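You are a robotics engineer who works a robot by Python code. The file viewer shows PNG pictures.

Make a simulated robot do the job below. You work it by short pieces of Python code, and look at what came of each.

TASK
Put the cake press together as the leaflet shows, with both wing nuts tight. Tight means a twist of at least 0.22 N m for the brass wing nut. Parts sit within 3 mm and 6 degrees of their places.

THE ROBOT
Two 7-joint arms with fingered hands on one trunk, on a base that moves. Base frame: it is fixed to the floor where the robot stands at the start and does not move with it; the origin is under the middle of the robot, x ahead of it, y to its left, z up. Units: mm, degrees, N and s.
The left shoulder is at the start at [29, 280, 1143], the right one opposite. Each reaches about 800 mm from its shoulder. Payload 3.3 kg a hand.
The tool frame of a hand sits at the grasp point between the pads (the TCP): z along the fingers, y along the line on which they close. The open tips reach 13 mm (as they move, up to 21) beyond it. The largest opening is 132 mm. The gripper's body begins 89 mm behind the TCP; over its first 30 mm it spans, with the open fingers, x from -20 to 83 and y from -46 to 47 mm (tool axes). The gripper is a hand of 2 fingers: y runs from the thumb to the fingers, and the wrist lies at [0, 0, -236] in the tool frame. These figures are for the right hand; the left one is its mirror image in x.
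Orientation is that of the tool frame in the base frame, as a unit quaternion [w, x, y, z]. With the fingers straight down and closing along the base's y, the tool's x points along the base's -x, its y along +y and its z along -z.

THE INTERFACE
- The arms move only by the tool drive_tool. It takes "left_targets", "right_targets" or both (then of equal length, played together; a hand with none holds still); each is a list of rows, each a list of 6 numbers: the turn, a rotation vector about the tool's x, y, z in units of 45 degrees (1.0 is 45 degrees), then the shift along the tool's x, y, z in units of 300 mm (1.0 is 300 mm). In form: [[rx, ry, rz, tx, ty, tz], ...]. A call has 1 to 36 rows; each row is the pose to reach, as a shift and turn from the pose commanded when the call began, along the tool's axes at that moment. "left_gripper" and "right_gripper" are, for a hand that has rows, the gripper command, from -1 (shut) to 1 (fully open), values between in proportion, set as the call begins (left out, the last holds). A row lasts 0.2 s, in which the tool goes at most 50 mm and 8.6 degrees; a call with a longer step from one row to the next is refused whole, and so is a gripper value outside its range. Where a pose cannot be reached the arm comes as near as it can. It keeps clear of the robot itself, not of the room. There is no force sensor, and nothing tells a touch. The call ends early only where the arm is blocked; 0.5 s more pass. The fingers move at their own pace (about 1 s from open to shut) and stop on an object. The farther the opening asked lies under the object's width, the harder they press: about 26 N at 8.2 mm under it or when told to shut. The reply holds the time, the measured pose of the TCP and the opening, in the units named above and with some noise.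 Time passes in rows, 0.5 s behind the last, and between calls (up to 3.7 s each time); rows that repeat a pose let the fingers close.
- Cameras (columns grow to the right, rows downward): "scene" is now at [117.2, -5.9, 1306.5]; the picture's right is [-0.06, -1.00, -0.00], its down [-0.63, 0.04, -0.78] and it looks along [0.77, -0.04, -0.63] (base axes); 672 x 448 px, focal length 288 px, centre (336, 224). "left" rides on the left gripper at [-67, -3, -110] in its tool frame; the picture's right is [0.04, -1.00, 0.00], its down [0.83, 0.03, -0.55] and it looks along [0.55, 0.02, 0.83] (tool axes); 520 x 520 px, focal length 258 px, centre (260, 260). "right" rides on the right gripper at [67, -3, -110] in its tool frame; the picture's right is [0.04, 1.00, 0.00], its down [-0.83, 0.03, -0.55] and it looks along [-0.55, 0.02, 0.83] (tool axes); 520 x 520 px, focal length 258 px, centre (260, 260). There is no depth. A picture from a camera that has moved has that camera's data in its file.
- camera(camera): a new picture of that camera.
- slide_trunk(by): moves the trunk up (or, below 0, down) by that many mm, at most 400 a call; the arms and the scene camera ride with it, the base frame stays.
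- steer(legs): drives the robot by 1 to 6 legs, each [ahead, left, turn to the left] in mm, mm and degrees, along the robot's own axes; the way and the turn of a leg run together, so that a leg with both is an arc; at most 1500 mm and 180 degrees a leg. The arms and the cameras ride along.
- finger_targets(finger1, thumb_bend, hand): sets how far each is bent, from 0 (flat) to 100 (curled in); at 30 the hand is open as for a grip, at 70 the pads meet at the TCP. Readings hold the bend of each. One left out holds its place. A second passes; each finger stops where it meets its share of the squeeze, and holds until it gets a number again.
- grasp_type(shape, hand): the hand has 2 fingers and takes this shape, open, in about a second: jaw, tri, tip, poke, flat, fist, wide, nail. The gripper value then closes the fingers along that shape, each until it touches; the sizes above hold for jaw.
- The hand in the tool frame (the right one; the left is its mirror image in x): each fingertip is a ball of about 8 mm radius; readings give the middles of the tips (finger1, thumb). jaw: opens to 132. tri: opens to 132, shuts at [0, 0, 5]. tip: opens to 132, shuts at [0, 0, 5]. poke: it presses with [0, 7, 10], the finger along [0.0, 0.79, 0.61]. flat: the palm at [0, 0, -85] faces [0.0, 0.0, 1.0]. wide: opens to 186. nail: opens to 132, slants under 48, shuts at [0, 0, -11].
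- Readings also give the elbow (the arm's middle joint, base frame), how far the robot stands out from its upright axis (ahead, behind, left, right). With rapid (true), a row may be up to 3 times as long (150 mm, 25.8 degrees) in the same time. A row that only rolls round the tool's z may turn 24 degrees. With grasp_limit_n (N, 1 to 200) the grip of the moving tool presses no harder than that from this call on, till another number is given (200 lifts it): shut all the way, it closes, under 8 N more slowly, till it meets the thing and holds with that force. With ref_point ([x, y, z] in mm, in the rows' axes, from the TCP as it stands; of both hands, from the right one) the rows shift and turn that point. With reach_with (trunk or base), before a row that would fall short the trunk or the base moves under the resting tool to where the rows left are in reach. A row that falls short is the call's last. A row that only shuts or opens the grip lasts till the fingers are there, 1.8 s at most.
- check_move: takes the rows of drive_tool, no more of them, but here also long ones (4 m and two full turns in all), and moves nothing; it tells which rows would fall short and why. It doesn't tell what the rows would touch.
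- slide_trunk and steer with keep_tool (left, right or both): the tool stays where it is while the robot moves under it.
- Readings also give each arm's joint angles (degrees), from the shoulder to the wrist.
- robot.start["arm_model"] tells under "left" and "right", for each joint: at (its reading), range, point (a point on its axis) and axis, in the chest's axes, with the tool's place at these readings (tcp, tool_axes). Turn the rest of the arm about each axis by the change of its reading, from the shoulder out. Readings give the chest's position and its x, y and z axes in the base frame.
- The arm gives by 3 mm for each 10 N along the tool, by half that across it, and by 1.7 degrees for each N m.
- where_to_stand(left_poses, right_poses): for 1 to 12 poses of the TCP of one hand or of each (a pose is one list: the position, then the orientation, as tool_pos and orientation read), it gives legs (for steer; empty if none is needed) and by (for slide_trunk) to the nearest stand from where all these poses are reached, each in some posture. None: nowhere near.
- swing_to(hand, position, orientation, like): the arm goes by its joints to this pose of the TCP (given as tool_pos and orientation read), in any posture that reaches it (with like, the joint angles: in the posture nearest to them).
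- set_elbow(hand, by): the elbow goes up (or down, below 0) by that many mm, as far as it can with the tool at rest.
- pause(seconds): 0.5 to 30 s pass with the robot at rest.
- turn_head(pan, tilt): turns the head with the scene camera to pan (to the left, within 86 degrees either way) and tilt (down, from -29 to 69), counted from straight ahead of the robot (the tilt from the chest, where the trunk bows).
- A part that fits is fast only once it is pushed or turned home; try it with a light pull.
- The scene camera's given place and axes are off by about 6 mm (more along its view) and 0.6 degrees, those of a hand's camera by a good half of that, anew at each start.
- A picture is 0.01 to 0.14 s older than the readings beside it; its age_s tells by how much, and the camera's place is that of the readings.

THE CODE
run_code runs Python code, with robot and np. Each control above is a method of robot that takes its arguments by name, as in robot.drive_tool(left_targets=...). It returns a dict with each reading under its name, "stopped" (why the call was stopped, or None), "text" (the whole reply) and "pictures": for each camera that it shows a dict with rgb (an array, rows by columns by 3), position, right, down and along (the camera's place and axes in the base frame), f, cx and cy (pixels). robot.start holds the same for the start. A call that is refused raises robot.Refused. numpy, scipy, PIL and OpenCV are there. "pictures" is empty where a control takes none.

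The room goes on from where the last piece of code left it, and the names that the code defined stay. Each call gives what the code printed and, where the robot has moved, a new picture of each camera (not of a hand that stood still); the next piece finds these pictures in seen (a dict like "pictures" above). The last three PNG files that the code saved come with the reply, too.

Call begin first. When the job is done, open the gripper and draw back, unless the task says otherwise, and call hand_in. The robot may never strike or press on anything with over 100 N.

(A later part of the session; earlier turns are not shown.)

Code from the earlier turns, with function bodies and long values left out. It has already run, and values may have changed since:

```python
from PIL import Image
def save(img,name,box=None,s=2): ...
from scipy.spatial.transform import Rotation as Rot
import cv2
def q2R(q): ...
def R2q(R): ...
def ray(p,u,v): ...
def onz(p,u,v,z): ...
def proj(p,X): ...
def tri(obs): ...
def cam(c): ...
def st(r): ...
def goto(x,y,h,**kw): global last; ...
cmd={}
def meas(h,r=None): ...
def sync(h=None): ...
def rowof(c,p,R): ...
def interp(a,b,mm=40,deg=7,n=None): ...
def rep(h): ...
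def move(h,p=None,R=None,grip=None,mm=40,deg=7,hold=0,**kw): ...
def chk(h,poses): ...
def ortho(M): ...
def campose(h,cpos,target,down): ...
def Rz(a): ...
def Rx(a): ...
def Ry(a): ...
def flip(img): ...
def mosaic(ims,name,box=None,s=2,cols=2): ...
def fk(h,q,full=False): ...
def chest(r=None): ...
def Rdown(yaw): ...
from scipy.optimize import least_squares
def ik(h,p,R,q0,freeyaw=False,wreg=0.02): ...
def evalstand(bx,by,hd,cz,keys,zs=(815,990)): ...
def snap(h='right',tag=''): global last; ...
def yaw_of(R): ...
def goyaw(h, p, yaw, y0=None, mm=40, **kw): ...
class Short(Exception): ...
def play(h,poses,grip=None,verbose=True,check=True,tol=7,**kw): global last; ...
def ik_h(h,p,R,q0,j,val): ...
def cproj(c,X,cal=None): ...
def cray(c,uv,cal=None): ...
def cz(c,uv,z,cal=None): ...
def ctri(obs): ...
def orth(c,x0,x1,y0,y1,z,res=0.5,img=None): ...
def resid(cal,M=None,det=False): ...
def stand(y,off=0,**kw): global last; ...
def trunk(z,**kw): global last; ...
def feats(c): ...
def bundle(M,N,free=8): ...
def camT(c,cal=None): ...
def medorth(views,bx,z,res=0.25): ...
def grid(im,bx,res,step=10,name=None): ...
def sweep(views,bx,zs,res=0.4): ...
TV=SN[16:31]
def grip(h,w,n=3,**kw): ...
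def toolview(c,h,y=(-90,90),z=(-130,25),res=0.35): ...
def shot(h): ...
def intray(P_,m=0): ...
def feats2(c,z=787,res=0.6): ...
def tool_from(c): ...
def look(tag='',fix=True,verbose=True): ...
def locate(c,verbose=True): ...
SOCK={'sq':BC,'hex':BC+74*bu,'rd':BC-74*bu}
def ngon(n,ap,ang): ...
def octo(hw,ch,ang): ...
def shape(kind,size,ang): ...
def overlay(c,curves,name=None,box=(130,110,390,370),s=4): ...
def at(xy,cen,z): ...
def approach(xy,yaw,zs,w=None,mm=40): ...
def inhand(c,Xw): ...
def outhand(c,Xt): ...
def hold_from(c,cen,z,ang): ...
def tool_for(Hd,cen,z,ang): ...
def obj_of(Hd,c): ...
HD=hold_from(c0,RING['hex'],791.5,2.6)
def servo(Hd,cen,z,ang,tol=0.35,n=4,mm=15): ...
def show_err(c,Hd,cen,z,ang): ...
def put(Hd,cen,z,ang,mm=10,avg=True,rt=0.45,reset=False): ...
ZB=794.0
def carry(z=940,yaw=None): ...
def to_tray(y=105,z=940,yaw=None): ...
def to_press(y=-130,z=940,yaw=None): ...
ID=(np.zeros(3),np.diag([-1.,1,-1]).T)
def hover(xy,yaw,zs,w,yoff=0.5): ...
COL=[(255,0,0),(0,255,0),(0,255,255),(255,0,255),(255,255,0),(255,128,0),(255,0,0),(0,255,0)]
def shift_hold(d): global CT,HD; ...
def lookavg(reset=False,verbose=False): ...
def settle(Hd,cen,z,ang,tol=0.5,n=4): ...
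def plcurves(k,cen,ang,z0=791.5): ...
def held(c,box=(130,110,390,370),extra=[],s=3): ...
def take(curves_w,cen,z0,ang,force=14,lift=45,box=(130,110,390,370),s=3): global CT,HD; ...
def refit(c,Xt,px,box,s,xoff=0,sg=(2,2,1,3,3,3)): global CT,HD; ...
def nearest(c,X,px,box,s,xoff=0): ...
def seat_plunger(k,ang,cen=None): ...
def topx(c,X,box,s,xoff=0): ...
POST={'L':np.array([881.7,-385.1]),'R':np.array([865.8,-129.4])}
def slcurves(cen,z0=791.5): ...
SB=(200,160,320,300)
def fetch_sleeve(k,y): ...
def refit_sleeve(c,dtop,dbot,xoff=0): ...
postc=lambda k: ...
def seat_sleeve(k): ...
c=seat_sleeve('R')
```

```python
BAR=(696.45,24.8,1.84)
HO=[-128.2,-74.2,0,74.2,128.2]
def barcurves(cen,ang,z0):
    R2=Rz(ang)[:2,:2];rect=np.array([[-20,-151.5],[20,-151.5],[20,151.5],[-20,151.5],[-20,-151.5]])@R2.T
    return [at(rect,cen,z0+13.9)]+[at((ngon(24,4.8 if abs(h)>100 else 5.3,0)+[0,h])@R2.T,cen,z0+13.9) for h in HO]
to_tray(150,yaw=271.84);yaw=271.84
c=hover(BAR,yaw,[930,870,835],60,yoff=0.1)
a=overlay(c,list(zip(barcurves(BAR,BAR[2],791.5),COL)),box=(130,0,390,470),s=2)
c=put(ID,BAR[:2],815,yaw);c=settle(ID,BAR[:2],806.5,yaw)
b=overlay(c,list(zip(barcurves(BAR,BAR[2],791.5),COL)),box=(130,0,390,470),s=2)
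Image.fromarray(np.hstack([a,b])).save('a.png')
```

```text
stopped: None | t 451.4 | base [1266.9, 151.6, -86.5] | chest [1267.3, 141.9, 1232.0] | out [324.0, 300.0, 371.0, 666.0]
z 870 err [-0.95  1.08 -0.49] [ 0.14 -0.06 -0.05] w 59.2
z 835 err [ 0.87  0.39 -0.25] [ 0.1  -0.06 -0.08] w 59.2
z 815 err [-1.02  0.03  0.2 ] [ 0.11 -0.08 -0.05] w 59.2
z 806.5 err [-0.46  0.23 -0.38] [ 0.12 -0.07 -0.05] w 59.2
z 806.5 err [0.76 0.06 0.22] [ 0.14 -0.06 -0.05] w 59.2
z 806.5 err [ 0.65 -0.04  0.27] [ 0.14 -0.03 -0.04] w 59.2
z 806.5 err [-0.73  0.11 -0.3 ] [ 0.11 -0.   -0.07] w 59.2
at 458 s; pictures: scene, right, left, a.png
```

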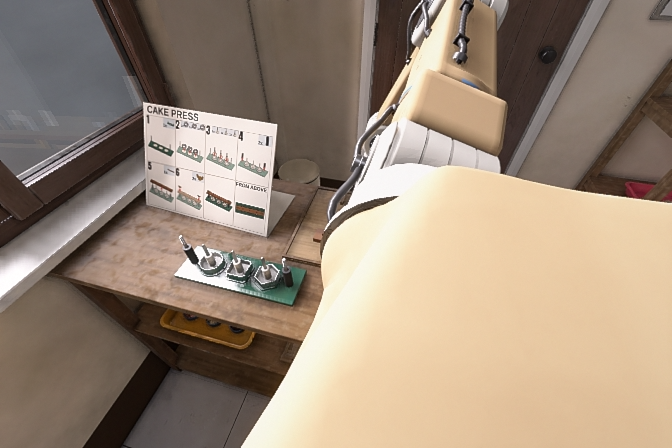

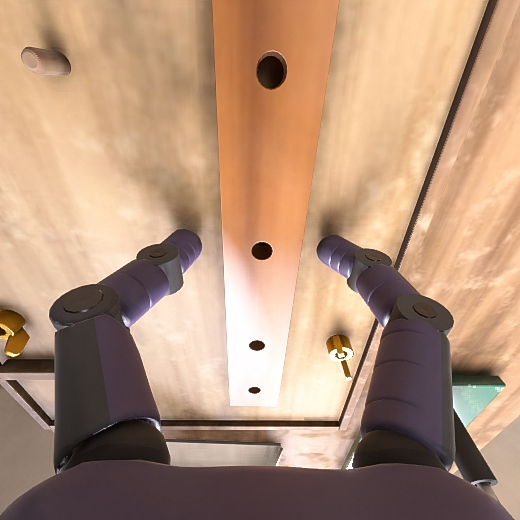

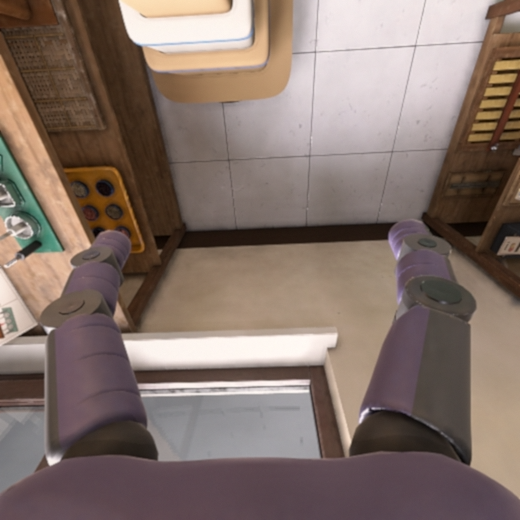

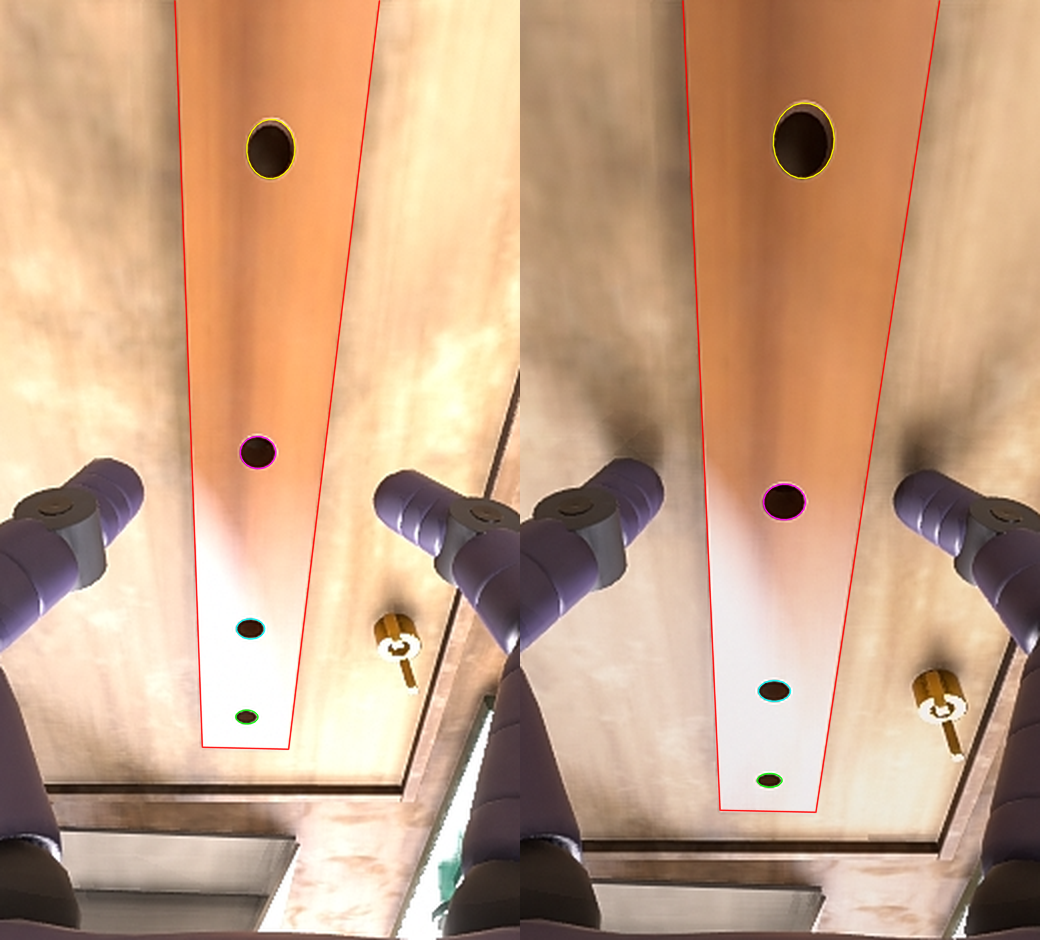

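```python
BB=(130,0,390,470)
c=take(barcurves(BAR,BAR[2],791.5),BAR,791.5,BAR[2],force=26,lift=25,box=BB,s=2)
```

```text
right width 35.5 [[-0.2, 25.1, 4.4], [-0.6, -25.1, 4.5]] [60.0, 59.0]
in hand [ 0.272 -0.323 14.733]
at 462 s; pictures: scene, right, a.png
```

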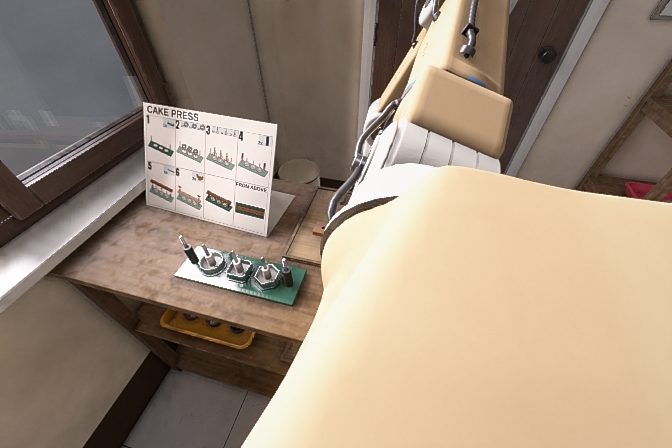

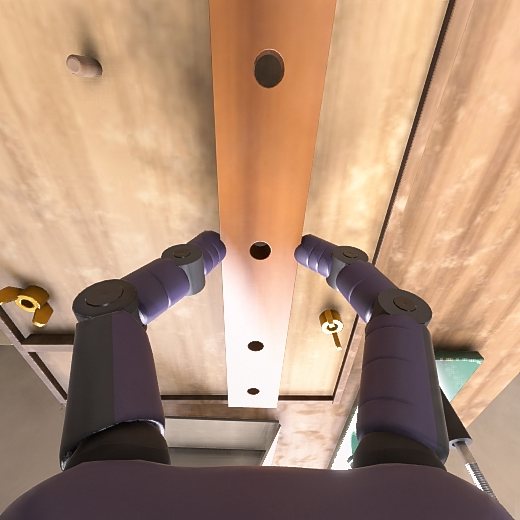

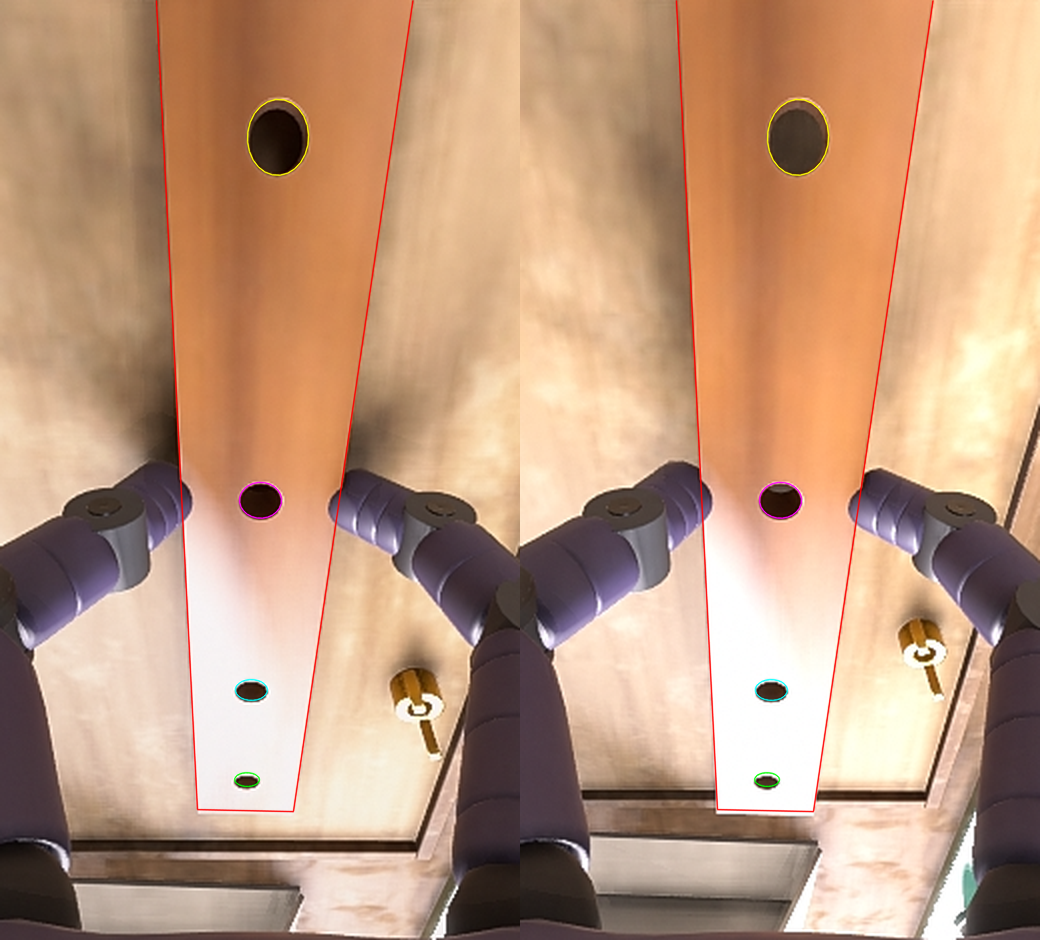

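```python
from scipy.ndimage import map_coordinates,gaussian_filter
def dense(X,step=1.5):
    P_=[];D=[]
    for a,b in zip(X[:-1],X[1:]):
        n=max(1,int(np.linalg.norm(b-a)/step))
        for t in (np.arange(n)+.5)/n: P_.append(a+(b-a)*t);D.append((b-a)/np.linalg.norm(b-a))
    return np.array(P_),np.array(D)
def edgefit(c,curves,x0=None,rng_=(4,2.5,1.5),sg=(2,2,1,2,2,2),bad=None,piv=np.array([0,0,5.]),world=False):
    img=gaussian_filter(c['rgb'].astype(float),(0.6,0.6,0));PD=[dense(X) for X in curves];Xs=np.vstack([p for p,d in PD]);Ds=np.vstack([d for p,d in PD])
    def tf(x,X): return (X-piv)@Rot.from_rotvec(np.radians(x[3:])).as_matrix().T+piv+x[:3]
    pr=lambda x,X:cproj(c,tf(x,X) if world else outhand(c,tf(x,X)))
    x=np.zeros(6) if x0 is None else x0
    for rg in rng_:
        uv=pr(x,Xs);t=pr(x,Xs+Ds*0.3)-uv;t/=np.linalg.norm(t,axis=1,keepdims=True);n=np.c_[-t[:,1],t[:,0]]
        ok=(uv>6).all(1)&(uv<514).all(1)&(uv[:,1]<450)
        if bad is not None: ok&=~bad(uv)
        ss=np.arange(-rg-.5,rg+.51,0.1);Q=uv[ok,None]+ss[None,:,None]*n[ok,None]
        pf=np.stack([map_coordinates(img[...,k],[Q[...,1],Q[...,0]],order=3,prefilter=True) for k in range(3)],-1)
        g=np.linalg.norm(pf[:,10:]-pf[:,:-10],axis=-1);j=g.argmax(1);good=(g.max(1)>8)&(j>0)&(j<g.shape[1]-1)
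        tgt=(uv[ok]+ss[5:-5][j][:,None]*n[ok])[good];nn_=n[ok][good];XX=Xs[ok][good]
        r=least_squares(lambda x:np.r_[((pr(x,XX)-tgt)*nn_).sum(1)/0.35,x/np.array(sg)],x,loss='cauchy');x=r.x
    print('edgefit',x.round(2),'n',good.sum(),'med px',np.median(np.abs(r.fun[:-6])).round(2)*0.35)
    return x,tf
def barfit(c):
    global HD,CT
    x,tf=edgefit(c,CT,bad=lambda uv:(abs(uv[:,1]-250)<22)&(abs(uv[:,0]-260)>25))
    HD=(tf(x,HD[0]),Rot.from_rotvec(np.radians(x[3:])).as_matrix()@HD[1]);CT=[tf(x,X) for X in CT]
barfit(c);a=held(c,BB,s=2)
carry(940);stand(-20,186);stand(-130,186)
PC=(POST['L']+POST['R'])/2;d=POST['R']-POST['L'];PA=np.degrees(np.arctan2(-d[0],d[1]));print(PC,PA)
move('right',*tool_for(HD,PC,920,PA),verbose=False);c=lookavg(True);barfit(c)
c=put(HD,PC,902,PA);barfit(c)
stems=[(at(ngon(24,2.2,0),SOCK[k],877.2),(0,0,255)) for k in SOCK]+postc('L')[:1]+postc('R')[:1]
Image.fromarray(np.hstack([a,held(c,BB,s=2,extra=stems)])).save('a.png')
```

```text
edgefit [-0.22  0.08 -0.25 -0.36 -0.47  0.1 ] n 410 med px 0.20299999999999999
stopped: None | t 466.3 | base [1469.1, -26.3, -86.4] | chest [1464.1, -31.3, 1231.2] | out [325.0, 302.0, 371.0, 666.0]
stopped: None | t 468.3 | base [1471.1, -127.5, -86.6] | chest [1466.0, -133.1, 1231.0] | out [324.0, 309.0, 372.0, 666.0]
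[ 873.75 -257.25] 3.5581988265862003
edgefit [ 0.1  -0.13 -0.01  0.51 -0.41 -0.05] n 406 med px 0.196
z 902 err [0.2  0.29 0.55] [-0.28  0.14  0.34] w 35.5
edgefit [ 0.02 -0.02 -0.02  0.82  0.19  0.01] n 399 med px 0.189
at 470 s; pictures: scene, right, left, a.png
```

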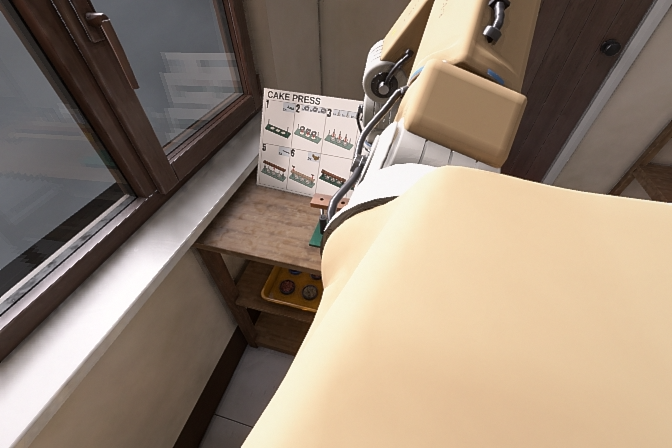

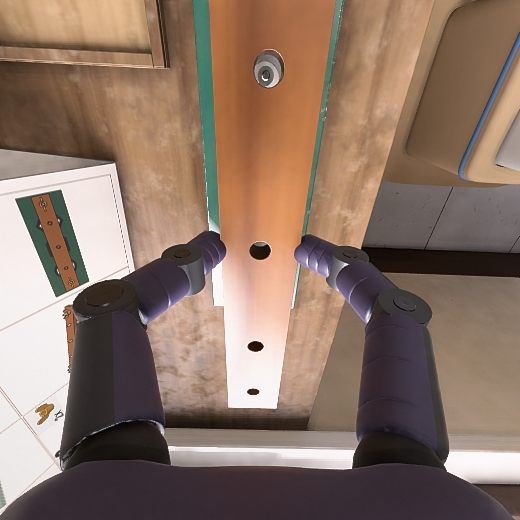

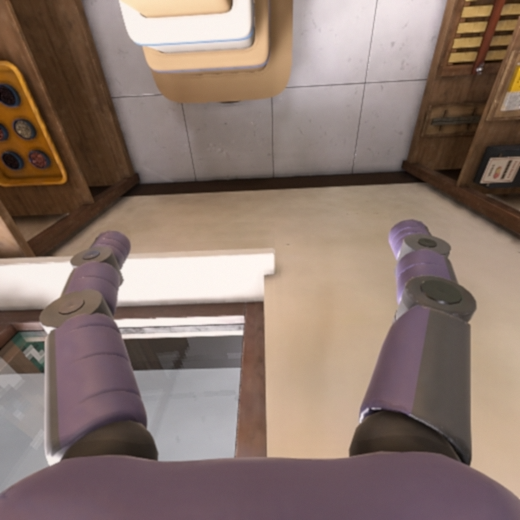

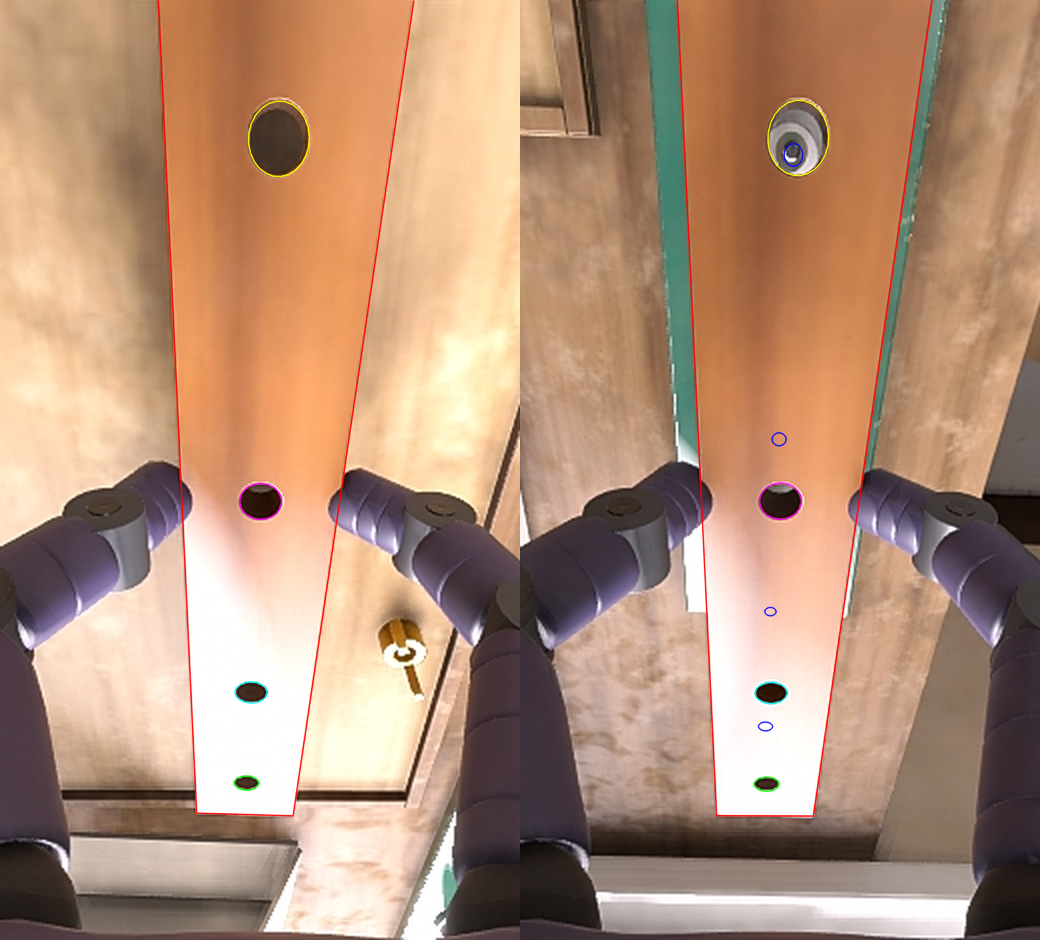

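```python
def rot_hold(rv,piv=np.array([0,0,1.])):
    global HD,CT
    Q=Rot.from_rotvec(np.radians(rv)).as_matrix();HD=((HD[0]-piv)@Q.T+piv,Q@HD[1]);CT=[(X-piv)@Q.T+piv for X in CT]
rot_hold([-0.8,0,0])
def barfit(c):
    global HD,CT
    x,tf=edgefit(c,CT,sg=(2,2,1,0.05,2,2),bad=lambda uv:(abs(uv[:,1]-250)<22)&(abs(uv[:,0]-260)>25))
    HD=(tf(x,HD[0]),Rot.from_rotvec(np.radians(x[3:])).as_matrix()@HD[1]);CT=[tf(x,X) for X in CT]
def holes(c):
    po,Ro=obj_of(HD,c);e=[po+Ro@np.array([0,h,0])-np.r_[POST[k],0] for h,k in((-128.1,'L'),(128.1,'R'))]
    print('   hole L',e[0].round(2),'hole R',e[1].round(2));return max(np.linalg.norm(e[0][:2]),np.linalg.norm(e[1][:2])),e
barfit(c);holes(c)
for k in range(8):
    po,Ro=obj_of(HD,c);er=Rot.from_matrix(Ro@Rz(PA).T).as_rotvec(degrees=True)
    c=put(HD,PC,895,PA,rt=0 if (abs(er[2])>0.13 or np.abs(er).max()>0.45) else 9)
    m,e=holes(c)
    if m<0.55: break
barfit(c);holes(c)
```

```text
edgefit [ 0.01 -0.04  0.03  0.01 -0.02 -0.01] n 397 med px 0.196
   hole L [  0.94   0.39 902.78] hole R [ -0.55   0.3  902.32]
z 895 err [-0.15  0.47  0.33] [0.26 0.19 0.02] w 35.5
   hole L [ -0.11   0.47 894.73] hole R [ -0.18   0.47 895.93]
edgefit [ 0.    0.01 -0.    0.01 -0.2  -0.  ] n 402 med px 0.196
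   hole L [ -0.1    0.44 895.17] hole R [ -0.18   0.44 895.5 ]
at 471 s; pictures: scene, right
```

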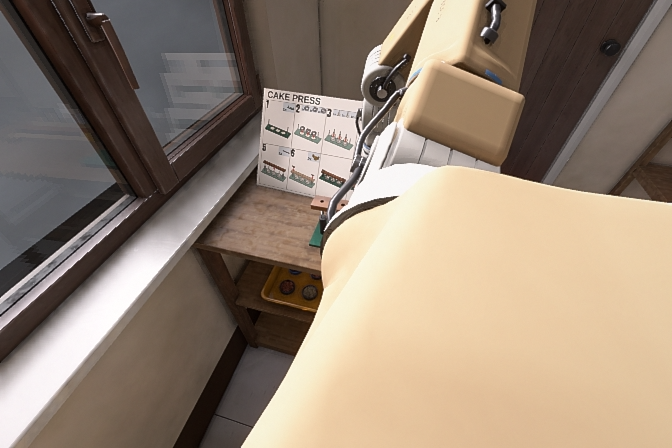

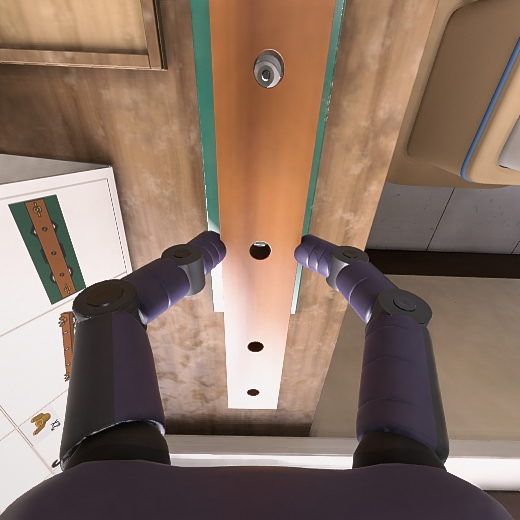

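```python
def down_bar(zs):
    global c
    for z in zs:
        c=put(HD,PC,z,PA,mm=3,rt=9,avg=False);barfit(c);m,e=holes(c)
        if abs(e[0][2]-e[1][2])>3 or max(e[0][2],e[1][2])>z+2.5: print('hang-up?');return False
    return True
ok=down_bar([891.5,888.5,885,880,875.5,872])
Image.fromarray(held(c,BB,s=2,extra=stems)).save('a.png')
```

```text
z 891.5 err [ 0.13 -0.09  0.22] [0.09 0.15 0.03] w 35.5
edgefit [ 0.02 -0.01 -0.04  0.01  0.27  0.  ] n 390 med px 0.196
   hole L [  0.18  -0.03 890.94] hole R [  0.05  -0.03 892.59]
z 888.5 err [-0.46  0.48  0.5 ] [0.35 0.21 0.01] w 35.5
edgefit [-0.01  0.    0.04  0.    0.18 -0.  ] n 399 med px 0.196
   hole L [ -0.43   0.5  887.76] hole R [ -0.48   0.5  890.16]
z 885 err [-0.14  0.4   0.51] [0.52 0.21 0.03] w 35.5
edgefit [ 0.02  0.   -0.01  0.01  0.05  0.  ] n 394 med px 0.19949999999999998
   hole L [ -0.09   0.44 884.21] hole R [ -0.19   0.42 886.84]
z 880 err [ 0.15 -0.13 -0.4 ] [0.6  0.16 0.03] w 35.5
edgefit [ 0.01 -0.   -0.02 -0.01 -0.11  0.  ] n 391 med px 0.196
   hole L [  0.21  -0.13 878.49] hole R [  0.09  -0.14 880.73]
z 875.5 err [0.1  0.03 0.01] [0.45 0.24 0.01] w 35.5
edgefit [ 0.    0.   -0.02 -0.01  0.03 -0.01] n 387 med px 0.19949999999999998
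   hole L [  0.13   0.04 874.44] hole R [  0.07   0.04 876.63]
z 872 err [-0.63  0.27 -0.09] [0.5  0.15 0.03] w 35.5
edgefit [-0.03  0.01  0.02 -0.01  0.01 -0.  ] n 389 med px 0.189
   hole L [ -0.55   0.25 870.73] hole R [ -0.69   0.24 873.06]
at 475 s; pictures: scene, right, a.png
```

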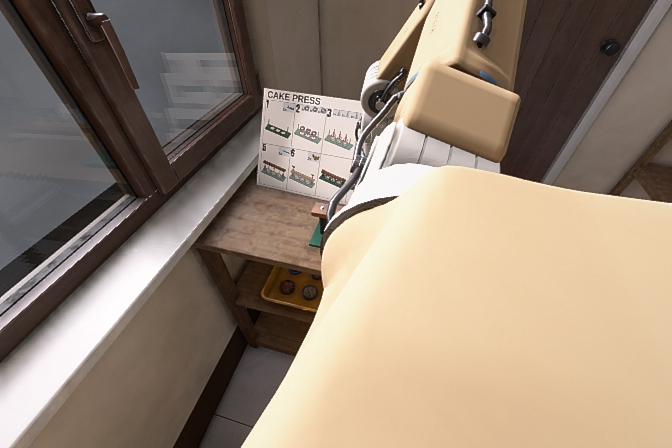

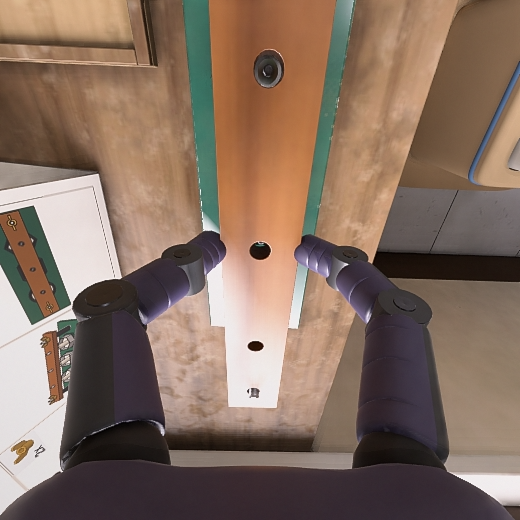

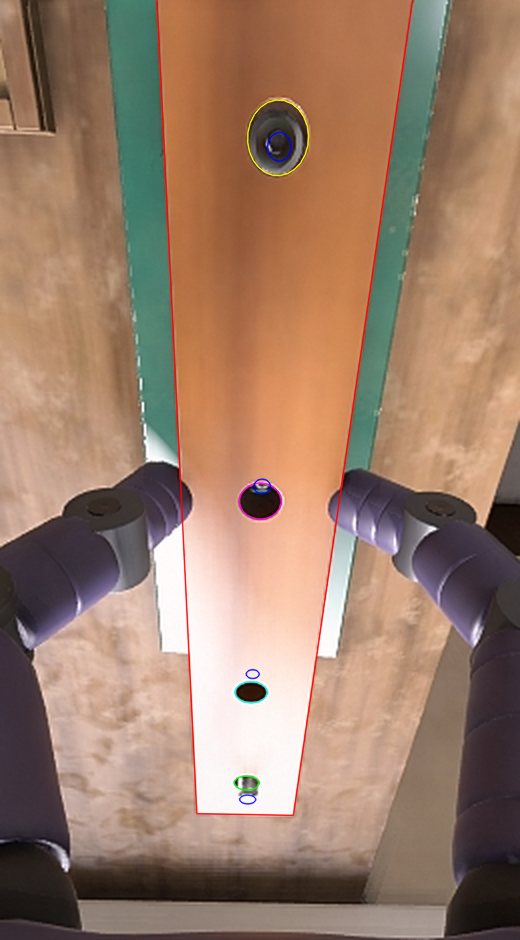

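```python
ok=down_bar([867,861,856,853.5,852,851])
Image.fromarray(held(c,BB,s=2,extra=stems)).save('a.png')
```

```text
z 867 err [ 0.32 -0.02 -0.04] [0.52 0.17 0.03] w 35.5
edgefit [-0.   -0.01 -0.   -0.01  0.    0.01] n 384 med px 0.1925
   hole L [  0.35  -0.01 865.77] hole R [  0.28  -0.02 868.15]
z 861 err [ 0.56 -0.28  0.34] [0.51 0.22 0.02] w 35.5
edgefit [-0.08  0.01  0.01 -0.    0.05 -0.  ] n 380 med px 0.1925
   hole L [  0.63  -0.34 860.05] hole R [  0.52  -0.36 862.6 ]
z 856 err [-0.05  0.17  0.42] [ 0.56  0.23 -0.01] w 35.5
edgefit [ 0.05  0.    0.01 -0.   -0.04  0.  ] n 380 med px 0.1925
   hole L [ -0.07   0.22 855.21] hole R [ -0.02   0.22 857.6 ]
z 853.5 err [0.32 0.29 0.47] [0.54 0.24 0.  ] w 35.5
edgefit [-0.02  0.01  0.04  0.   -0.13 -0.  ] n 377 med px 0.19949999999999998
   hole L [  0.33   0.24 852.99] hole R [  0.32   0.24 854.86]
z 852 err [0.04 0.47 0.89] [0.39 0.2  0.01] w 35.5
edgefit [-0.04 -0.   -0.02  0.01 -0.39  0.01] n 377 med px 0.19949999999999998
   hole L [  0.06   0.36 852.89] hole R [  0.02   0.37 852.93]
z 851 err [ 0.2  -0.15  1.27] [-0.03  0.22  0.  ] w 35.5
edgefit [-0.11  0.02 -0.06  0.   -0.17 -0.01] n 378 med px 0.1855
   hole L [  0.26  -0.29 852.75] hole R [  0.2   -0.29 851.92]
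at 479 s; pictures: scene, right, a.png
```

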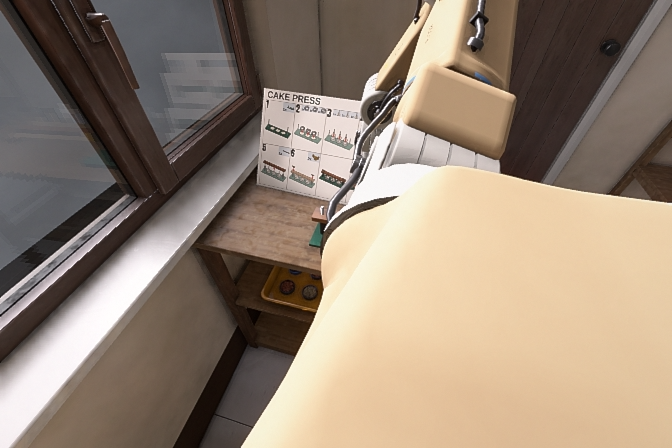

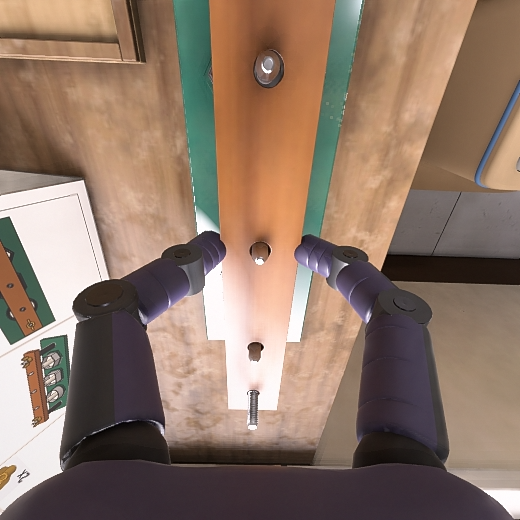

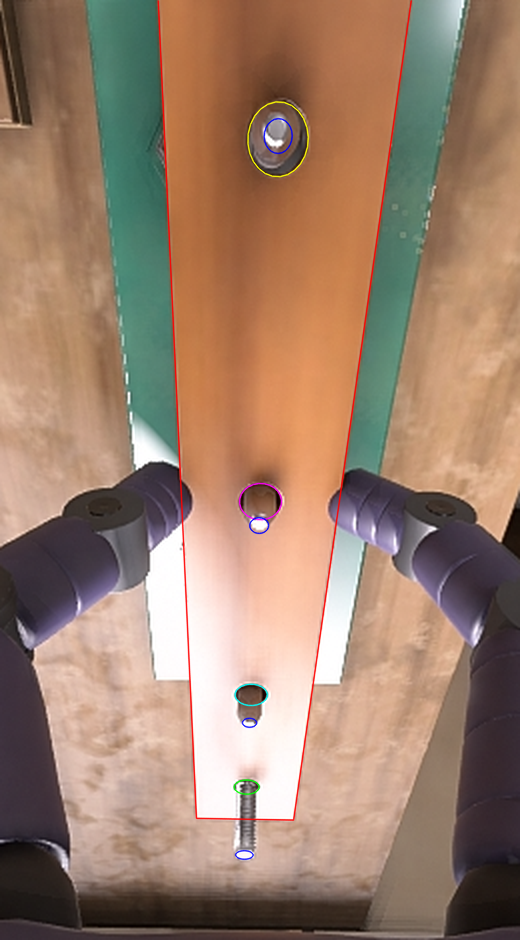

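```python
grip('right',44,n=3);grip('right',56,n=3)
move('right',cmd['right'][0]+[0,0,70],mm=20,verbose=False)
goyaw('right',[900,-257,935],184,verbose=False);c=look()
save(flip(c['rgb']),'b.png',(0,200,520,480),3)
to_tray(110,yaw=184)
NUT={1:np.array([528.3,-51.6]),2:np.array([758.0,-58.0])}
NV={1:[],2:[]}
for y in (184,244,304,364):
    p=NUT[2]+Rdown(y)[:2,0]*-5
    goyaw('right',[p[0],p[1],900 if y==184 else 845],y,verbose=False)
    if y==184: move('right',[p[0],p[1],845],verbose=False)
    NV[2].append(look(verbose=False))
ims=[]
for c in NV[2]:
    u,v=cproj(c,np.r_[NUT[2],800]).astype(int);ims.append(c['rgb'][v-45:v+45,u-45:u+45])
mosaic(ims,'a.png',None,5,4)
```

```text
right width 44.5 [[0.0, 29.8, 4.4], [0.6, -29.8, 4.5]] [57.0, 56.0]
right width 55.8 [[0.0, 36.6, 4.7], [0.0, -35.6, 5.0]] [53.0, 53.0]
locate 916 / 998 d [ 0.55 -0.6   0.35 -0.03 -0.03  0.02]
  tool [ 900.03 -256.82  935.68] vs cmd [0.03 0.18 0.68] [ 0.19 -0.11 -0.36]
stopped: None | t 489.6 | base [1266.0, 113.2, -86.5] | chest [1265.8, 103.9, 1233.1] | out [324.0, 309.0, 371.0, 634.0]
at 498 s; pictures: scene, right, left, b.png, a.png
```

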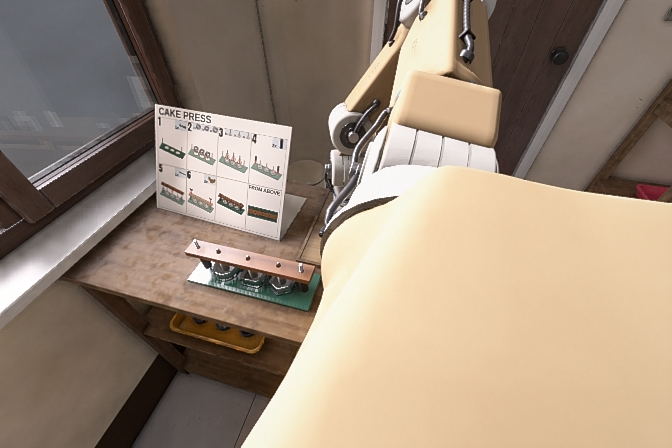

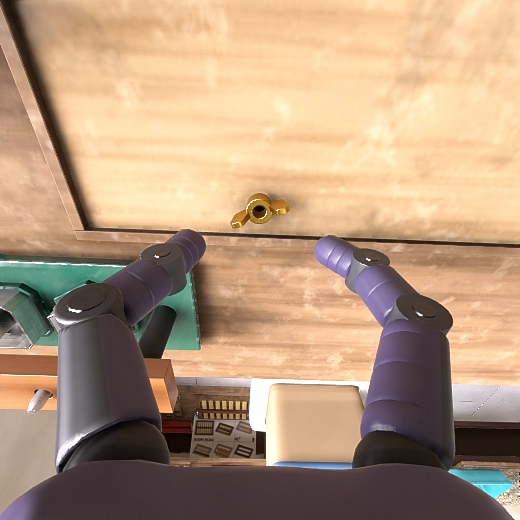

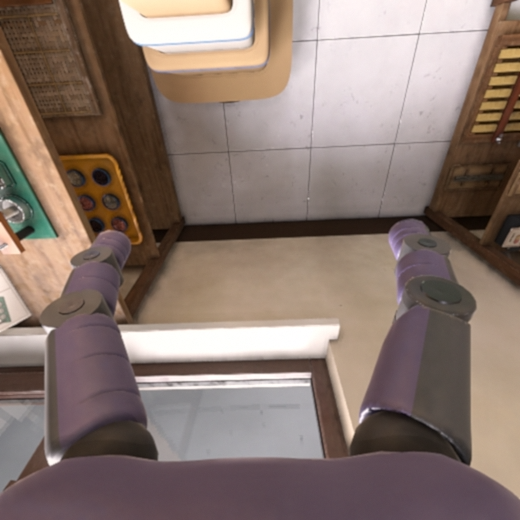

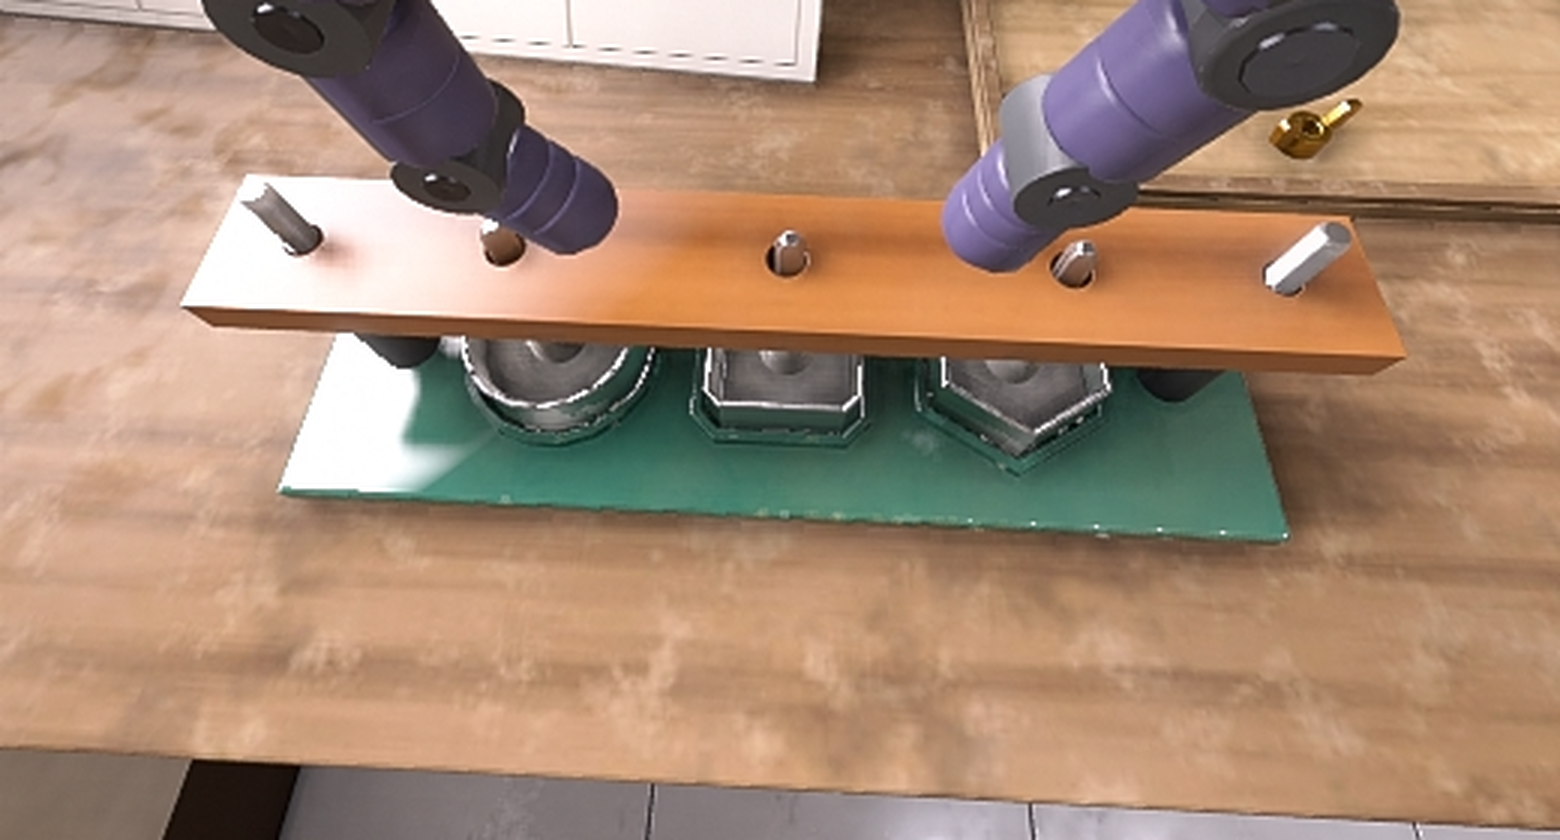

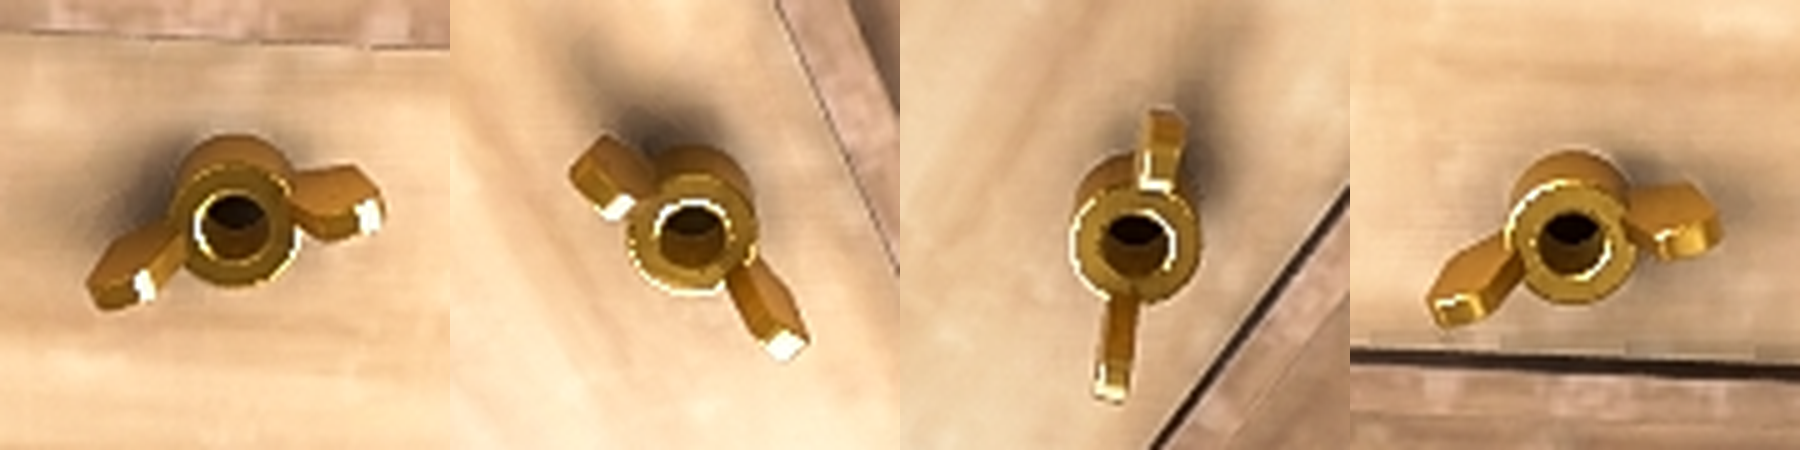

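```python
n=NUT[2]
print(sweep(NV[2],(n[0]-9,n[0]+9,n[1]-9,n[1]+9),np.arange(795,815,0.25),0.15))
bx=(n[0]-25,n[0]+25,n[1]-25,n[1]+25)
top=np.hstack([grid(medorth(NV[2],bx,z,0.1)[:500,:500],bx,0.1,5) for z in (801.5,806,811)])
def planeview(c,cen,ang,s=(-25,25),z=(785,820),res=0.1,off=0):
    u=np.array([np.cos(np.radians(ang)),np.sin(np.radians(ang)),0]);w=np.array([-u[1],u[0],0])
    ss=np.arange(*s,res);zz=np.arange(z[1],z[0],-res)
    X=np.r_[cen[:2],0]+w*off+ss[None,:,None]*u+zz[:,None,None]*np.array([0,0,1.])
    uv=cproj(c,X).astype(np.float32);im=cv2.remap(c['rgb'],uv[...,0],uv[...,1],cv2.INTER_CUBIC)
    return grid(im,(-z[1],-z[0],s[0],s[1]),res,5)
Image.fromarray(top).save('a.png')
```

```text
[(802.5, 0.839), (802.75, 0.833), (802.25, 0.832)]
at 498 s; pictures: a.png
```

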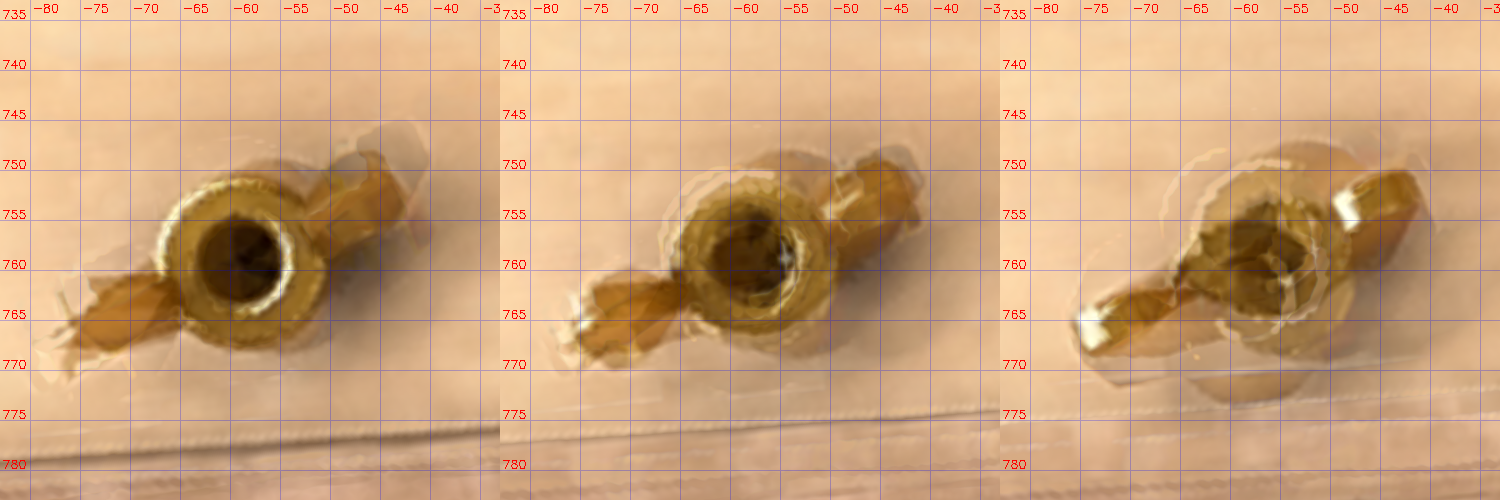

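```python
bx=(n[0]-20,n[0]+20,n[1]-22,n[1]+22)
top=np.hstack([grid(medorth(NV[2],bx,z,0.08)[:500,:550],bx,0.08,5) for z in (802.6,813)])
cen=np.array([759.0,-58.7])
side=np.hstack([planeview(NV[2][0],cen,113,s=(-22,22),res=0.08,off=-1.75)[:430,:550],planeview(NV[2][3],cen,113,s=(-22,22),res=0.08,off=1.75)[:430,:550]])
Image.fromarray(np.vstack([top,side])).save('a.png')
```

```text
at 498 s; pictures: a.png
```

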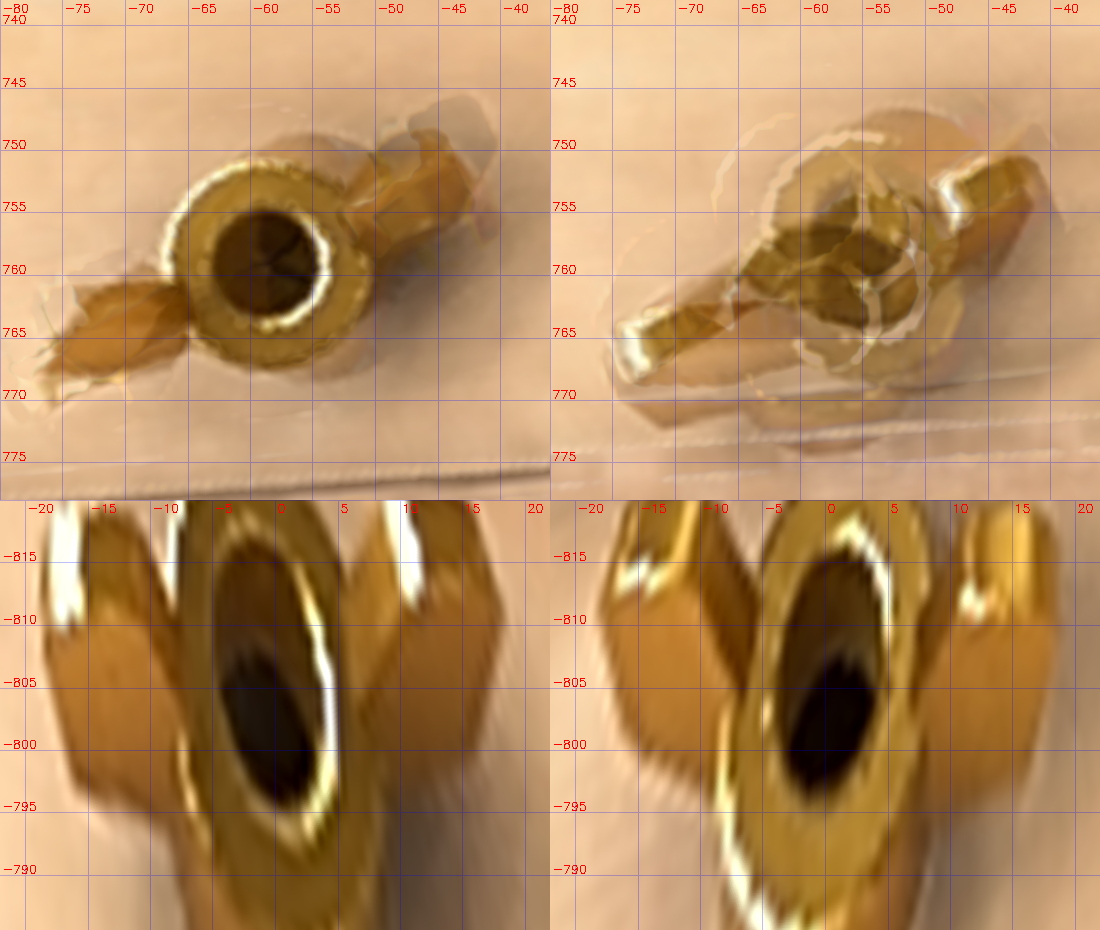

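```python
print('rim top',sweep(NV[2]+TV,(772,786,-130,-95),np.arange(788,812,0.5),0.25))
bx=(735,795,-95,-25)
Image.fromarray(np.hstack([grid(orth(NV[2][3],*bx,791.5,0.125),bx,0.125,5),grid(medorth(NV[2],bx,797.5,0.125),bx,0.125,5),grid(orth(NV[2][2],*bx,791.5,0.125),bx,0.125,5)])).save('a.png')
```

```text
rim top [(792.0, 0.836), (792.5, 0.835), (791.5, 0.83)]
at 498 s; pictures: a.png
```

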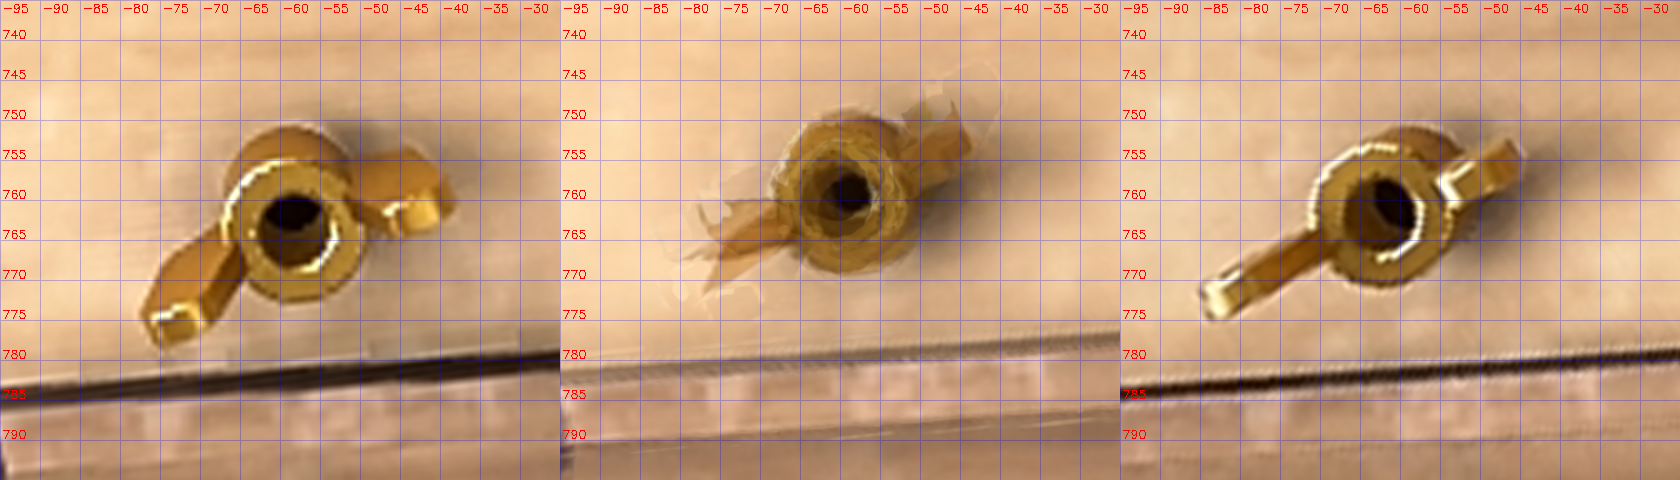

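```python
NUT={2:(759.1,-58.6,115.5),1:(528.3,-51.6,147)}
def nutcurves(cen,ang,z0):
    u=np.array([np.cos(np.radians(ang)),np.sin(np.radians(ang)),0]);w=np.array([-u[1],u[0],0]);o=np.r_[cen[0],cen[1],z0];ez=np.array([0,0,1.])
    cs=[at(ngon(24,8.4,0),cen,z0+11.1),at(ngon(24,8.4,0),cen,z0),at(ngon(24,4.3,0),cen,z0+11.1)]
    for s in (1,-1): cs.append(np.array([o+s*u*r+w*t+ez*z for r,t,z in [(11,-1.8,20.5),(17.3,-1.8,20.5),(17.3,1.8,20.5),(11,1.8,20.5),(11,-1.8,20.5)]]))
    return cs
NB=(210,195,310,295)
yaw=330
c=hover(NUT[2],yaw,[845,828],27,yoff=0.2)
c=settle(ID,NUT[2][:2],820,yaw,tol=0.6)
c=put(ID,NUT[2][:2],811,yaw);c=settle(ID,NUT[2][:2],804.8,yaw,tol=0.6,n=3)
overlay(c,list(zip(nutcurves(NUT[2],NUT[2][2],791.5),COL)),'a.png',box=NB,s=8);
```

```text
z 828 err [-0.59  0.8  -0.73] [ 0.04 -0.12 -0.12] w 26.8
z 820 err [-0.21 -0.4  -0.09] [-0.01 -0.1  -0.13] w 26.8
z 811 err [ 0.38  0.09 -0.1 ] [ 0.   -0.19 -0.09] w 26.8
z 804.8 err [ 0.14 -0.37 -0.21] [ 0.03 -0.11 -0.1 ] w 26.8
at 503 s; pictures: scene, right, a.png
```

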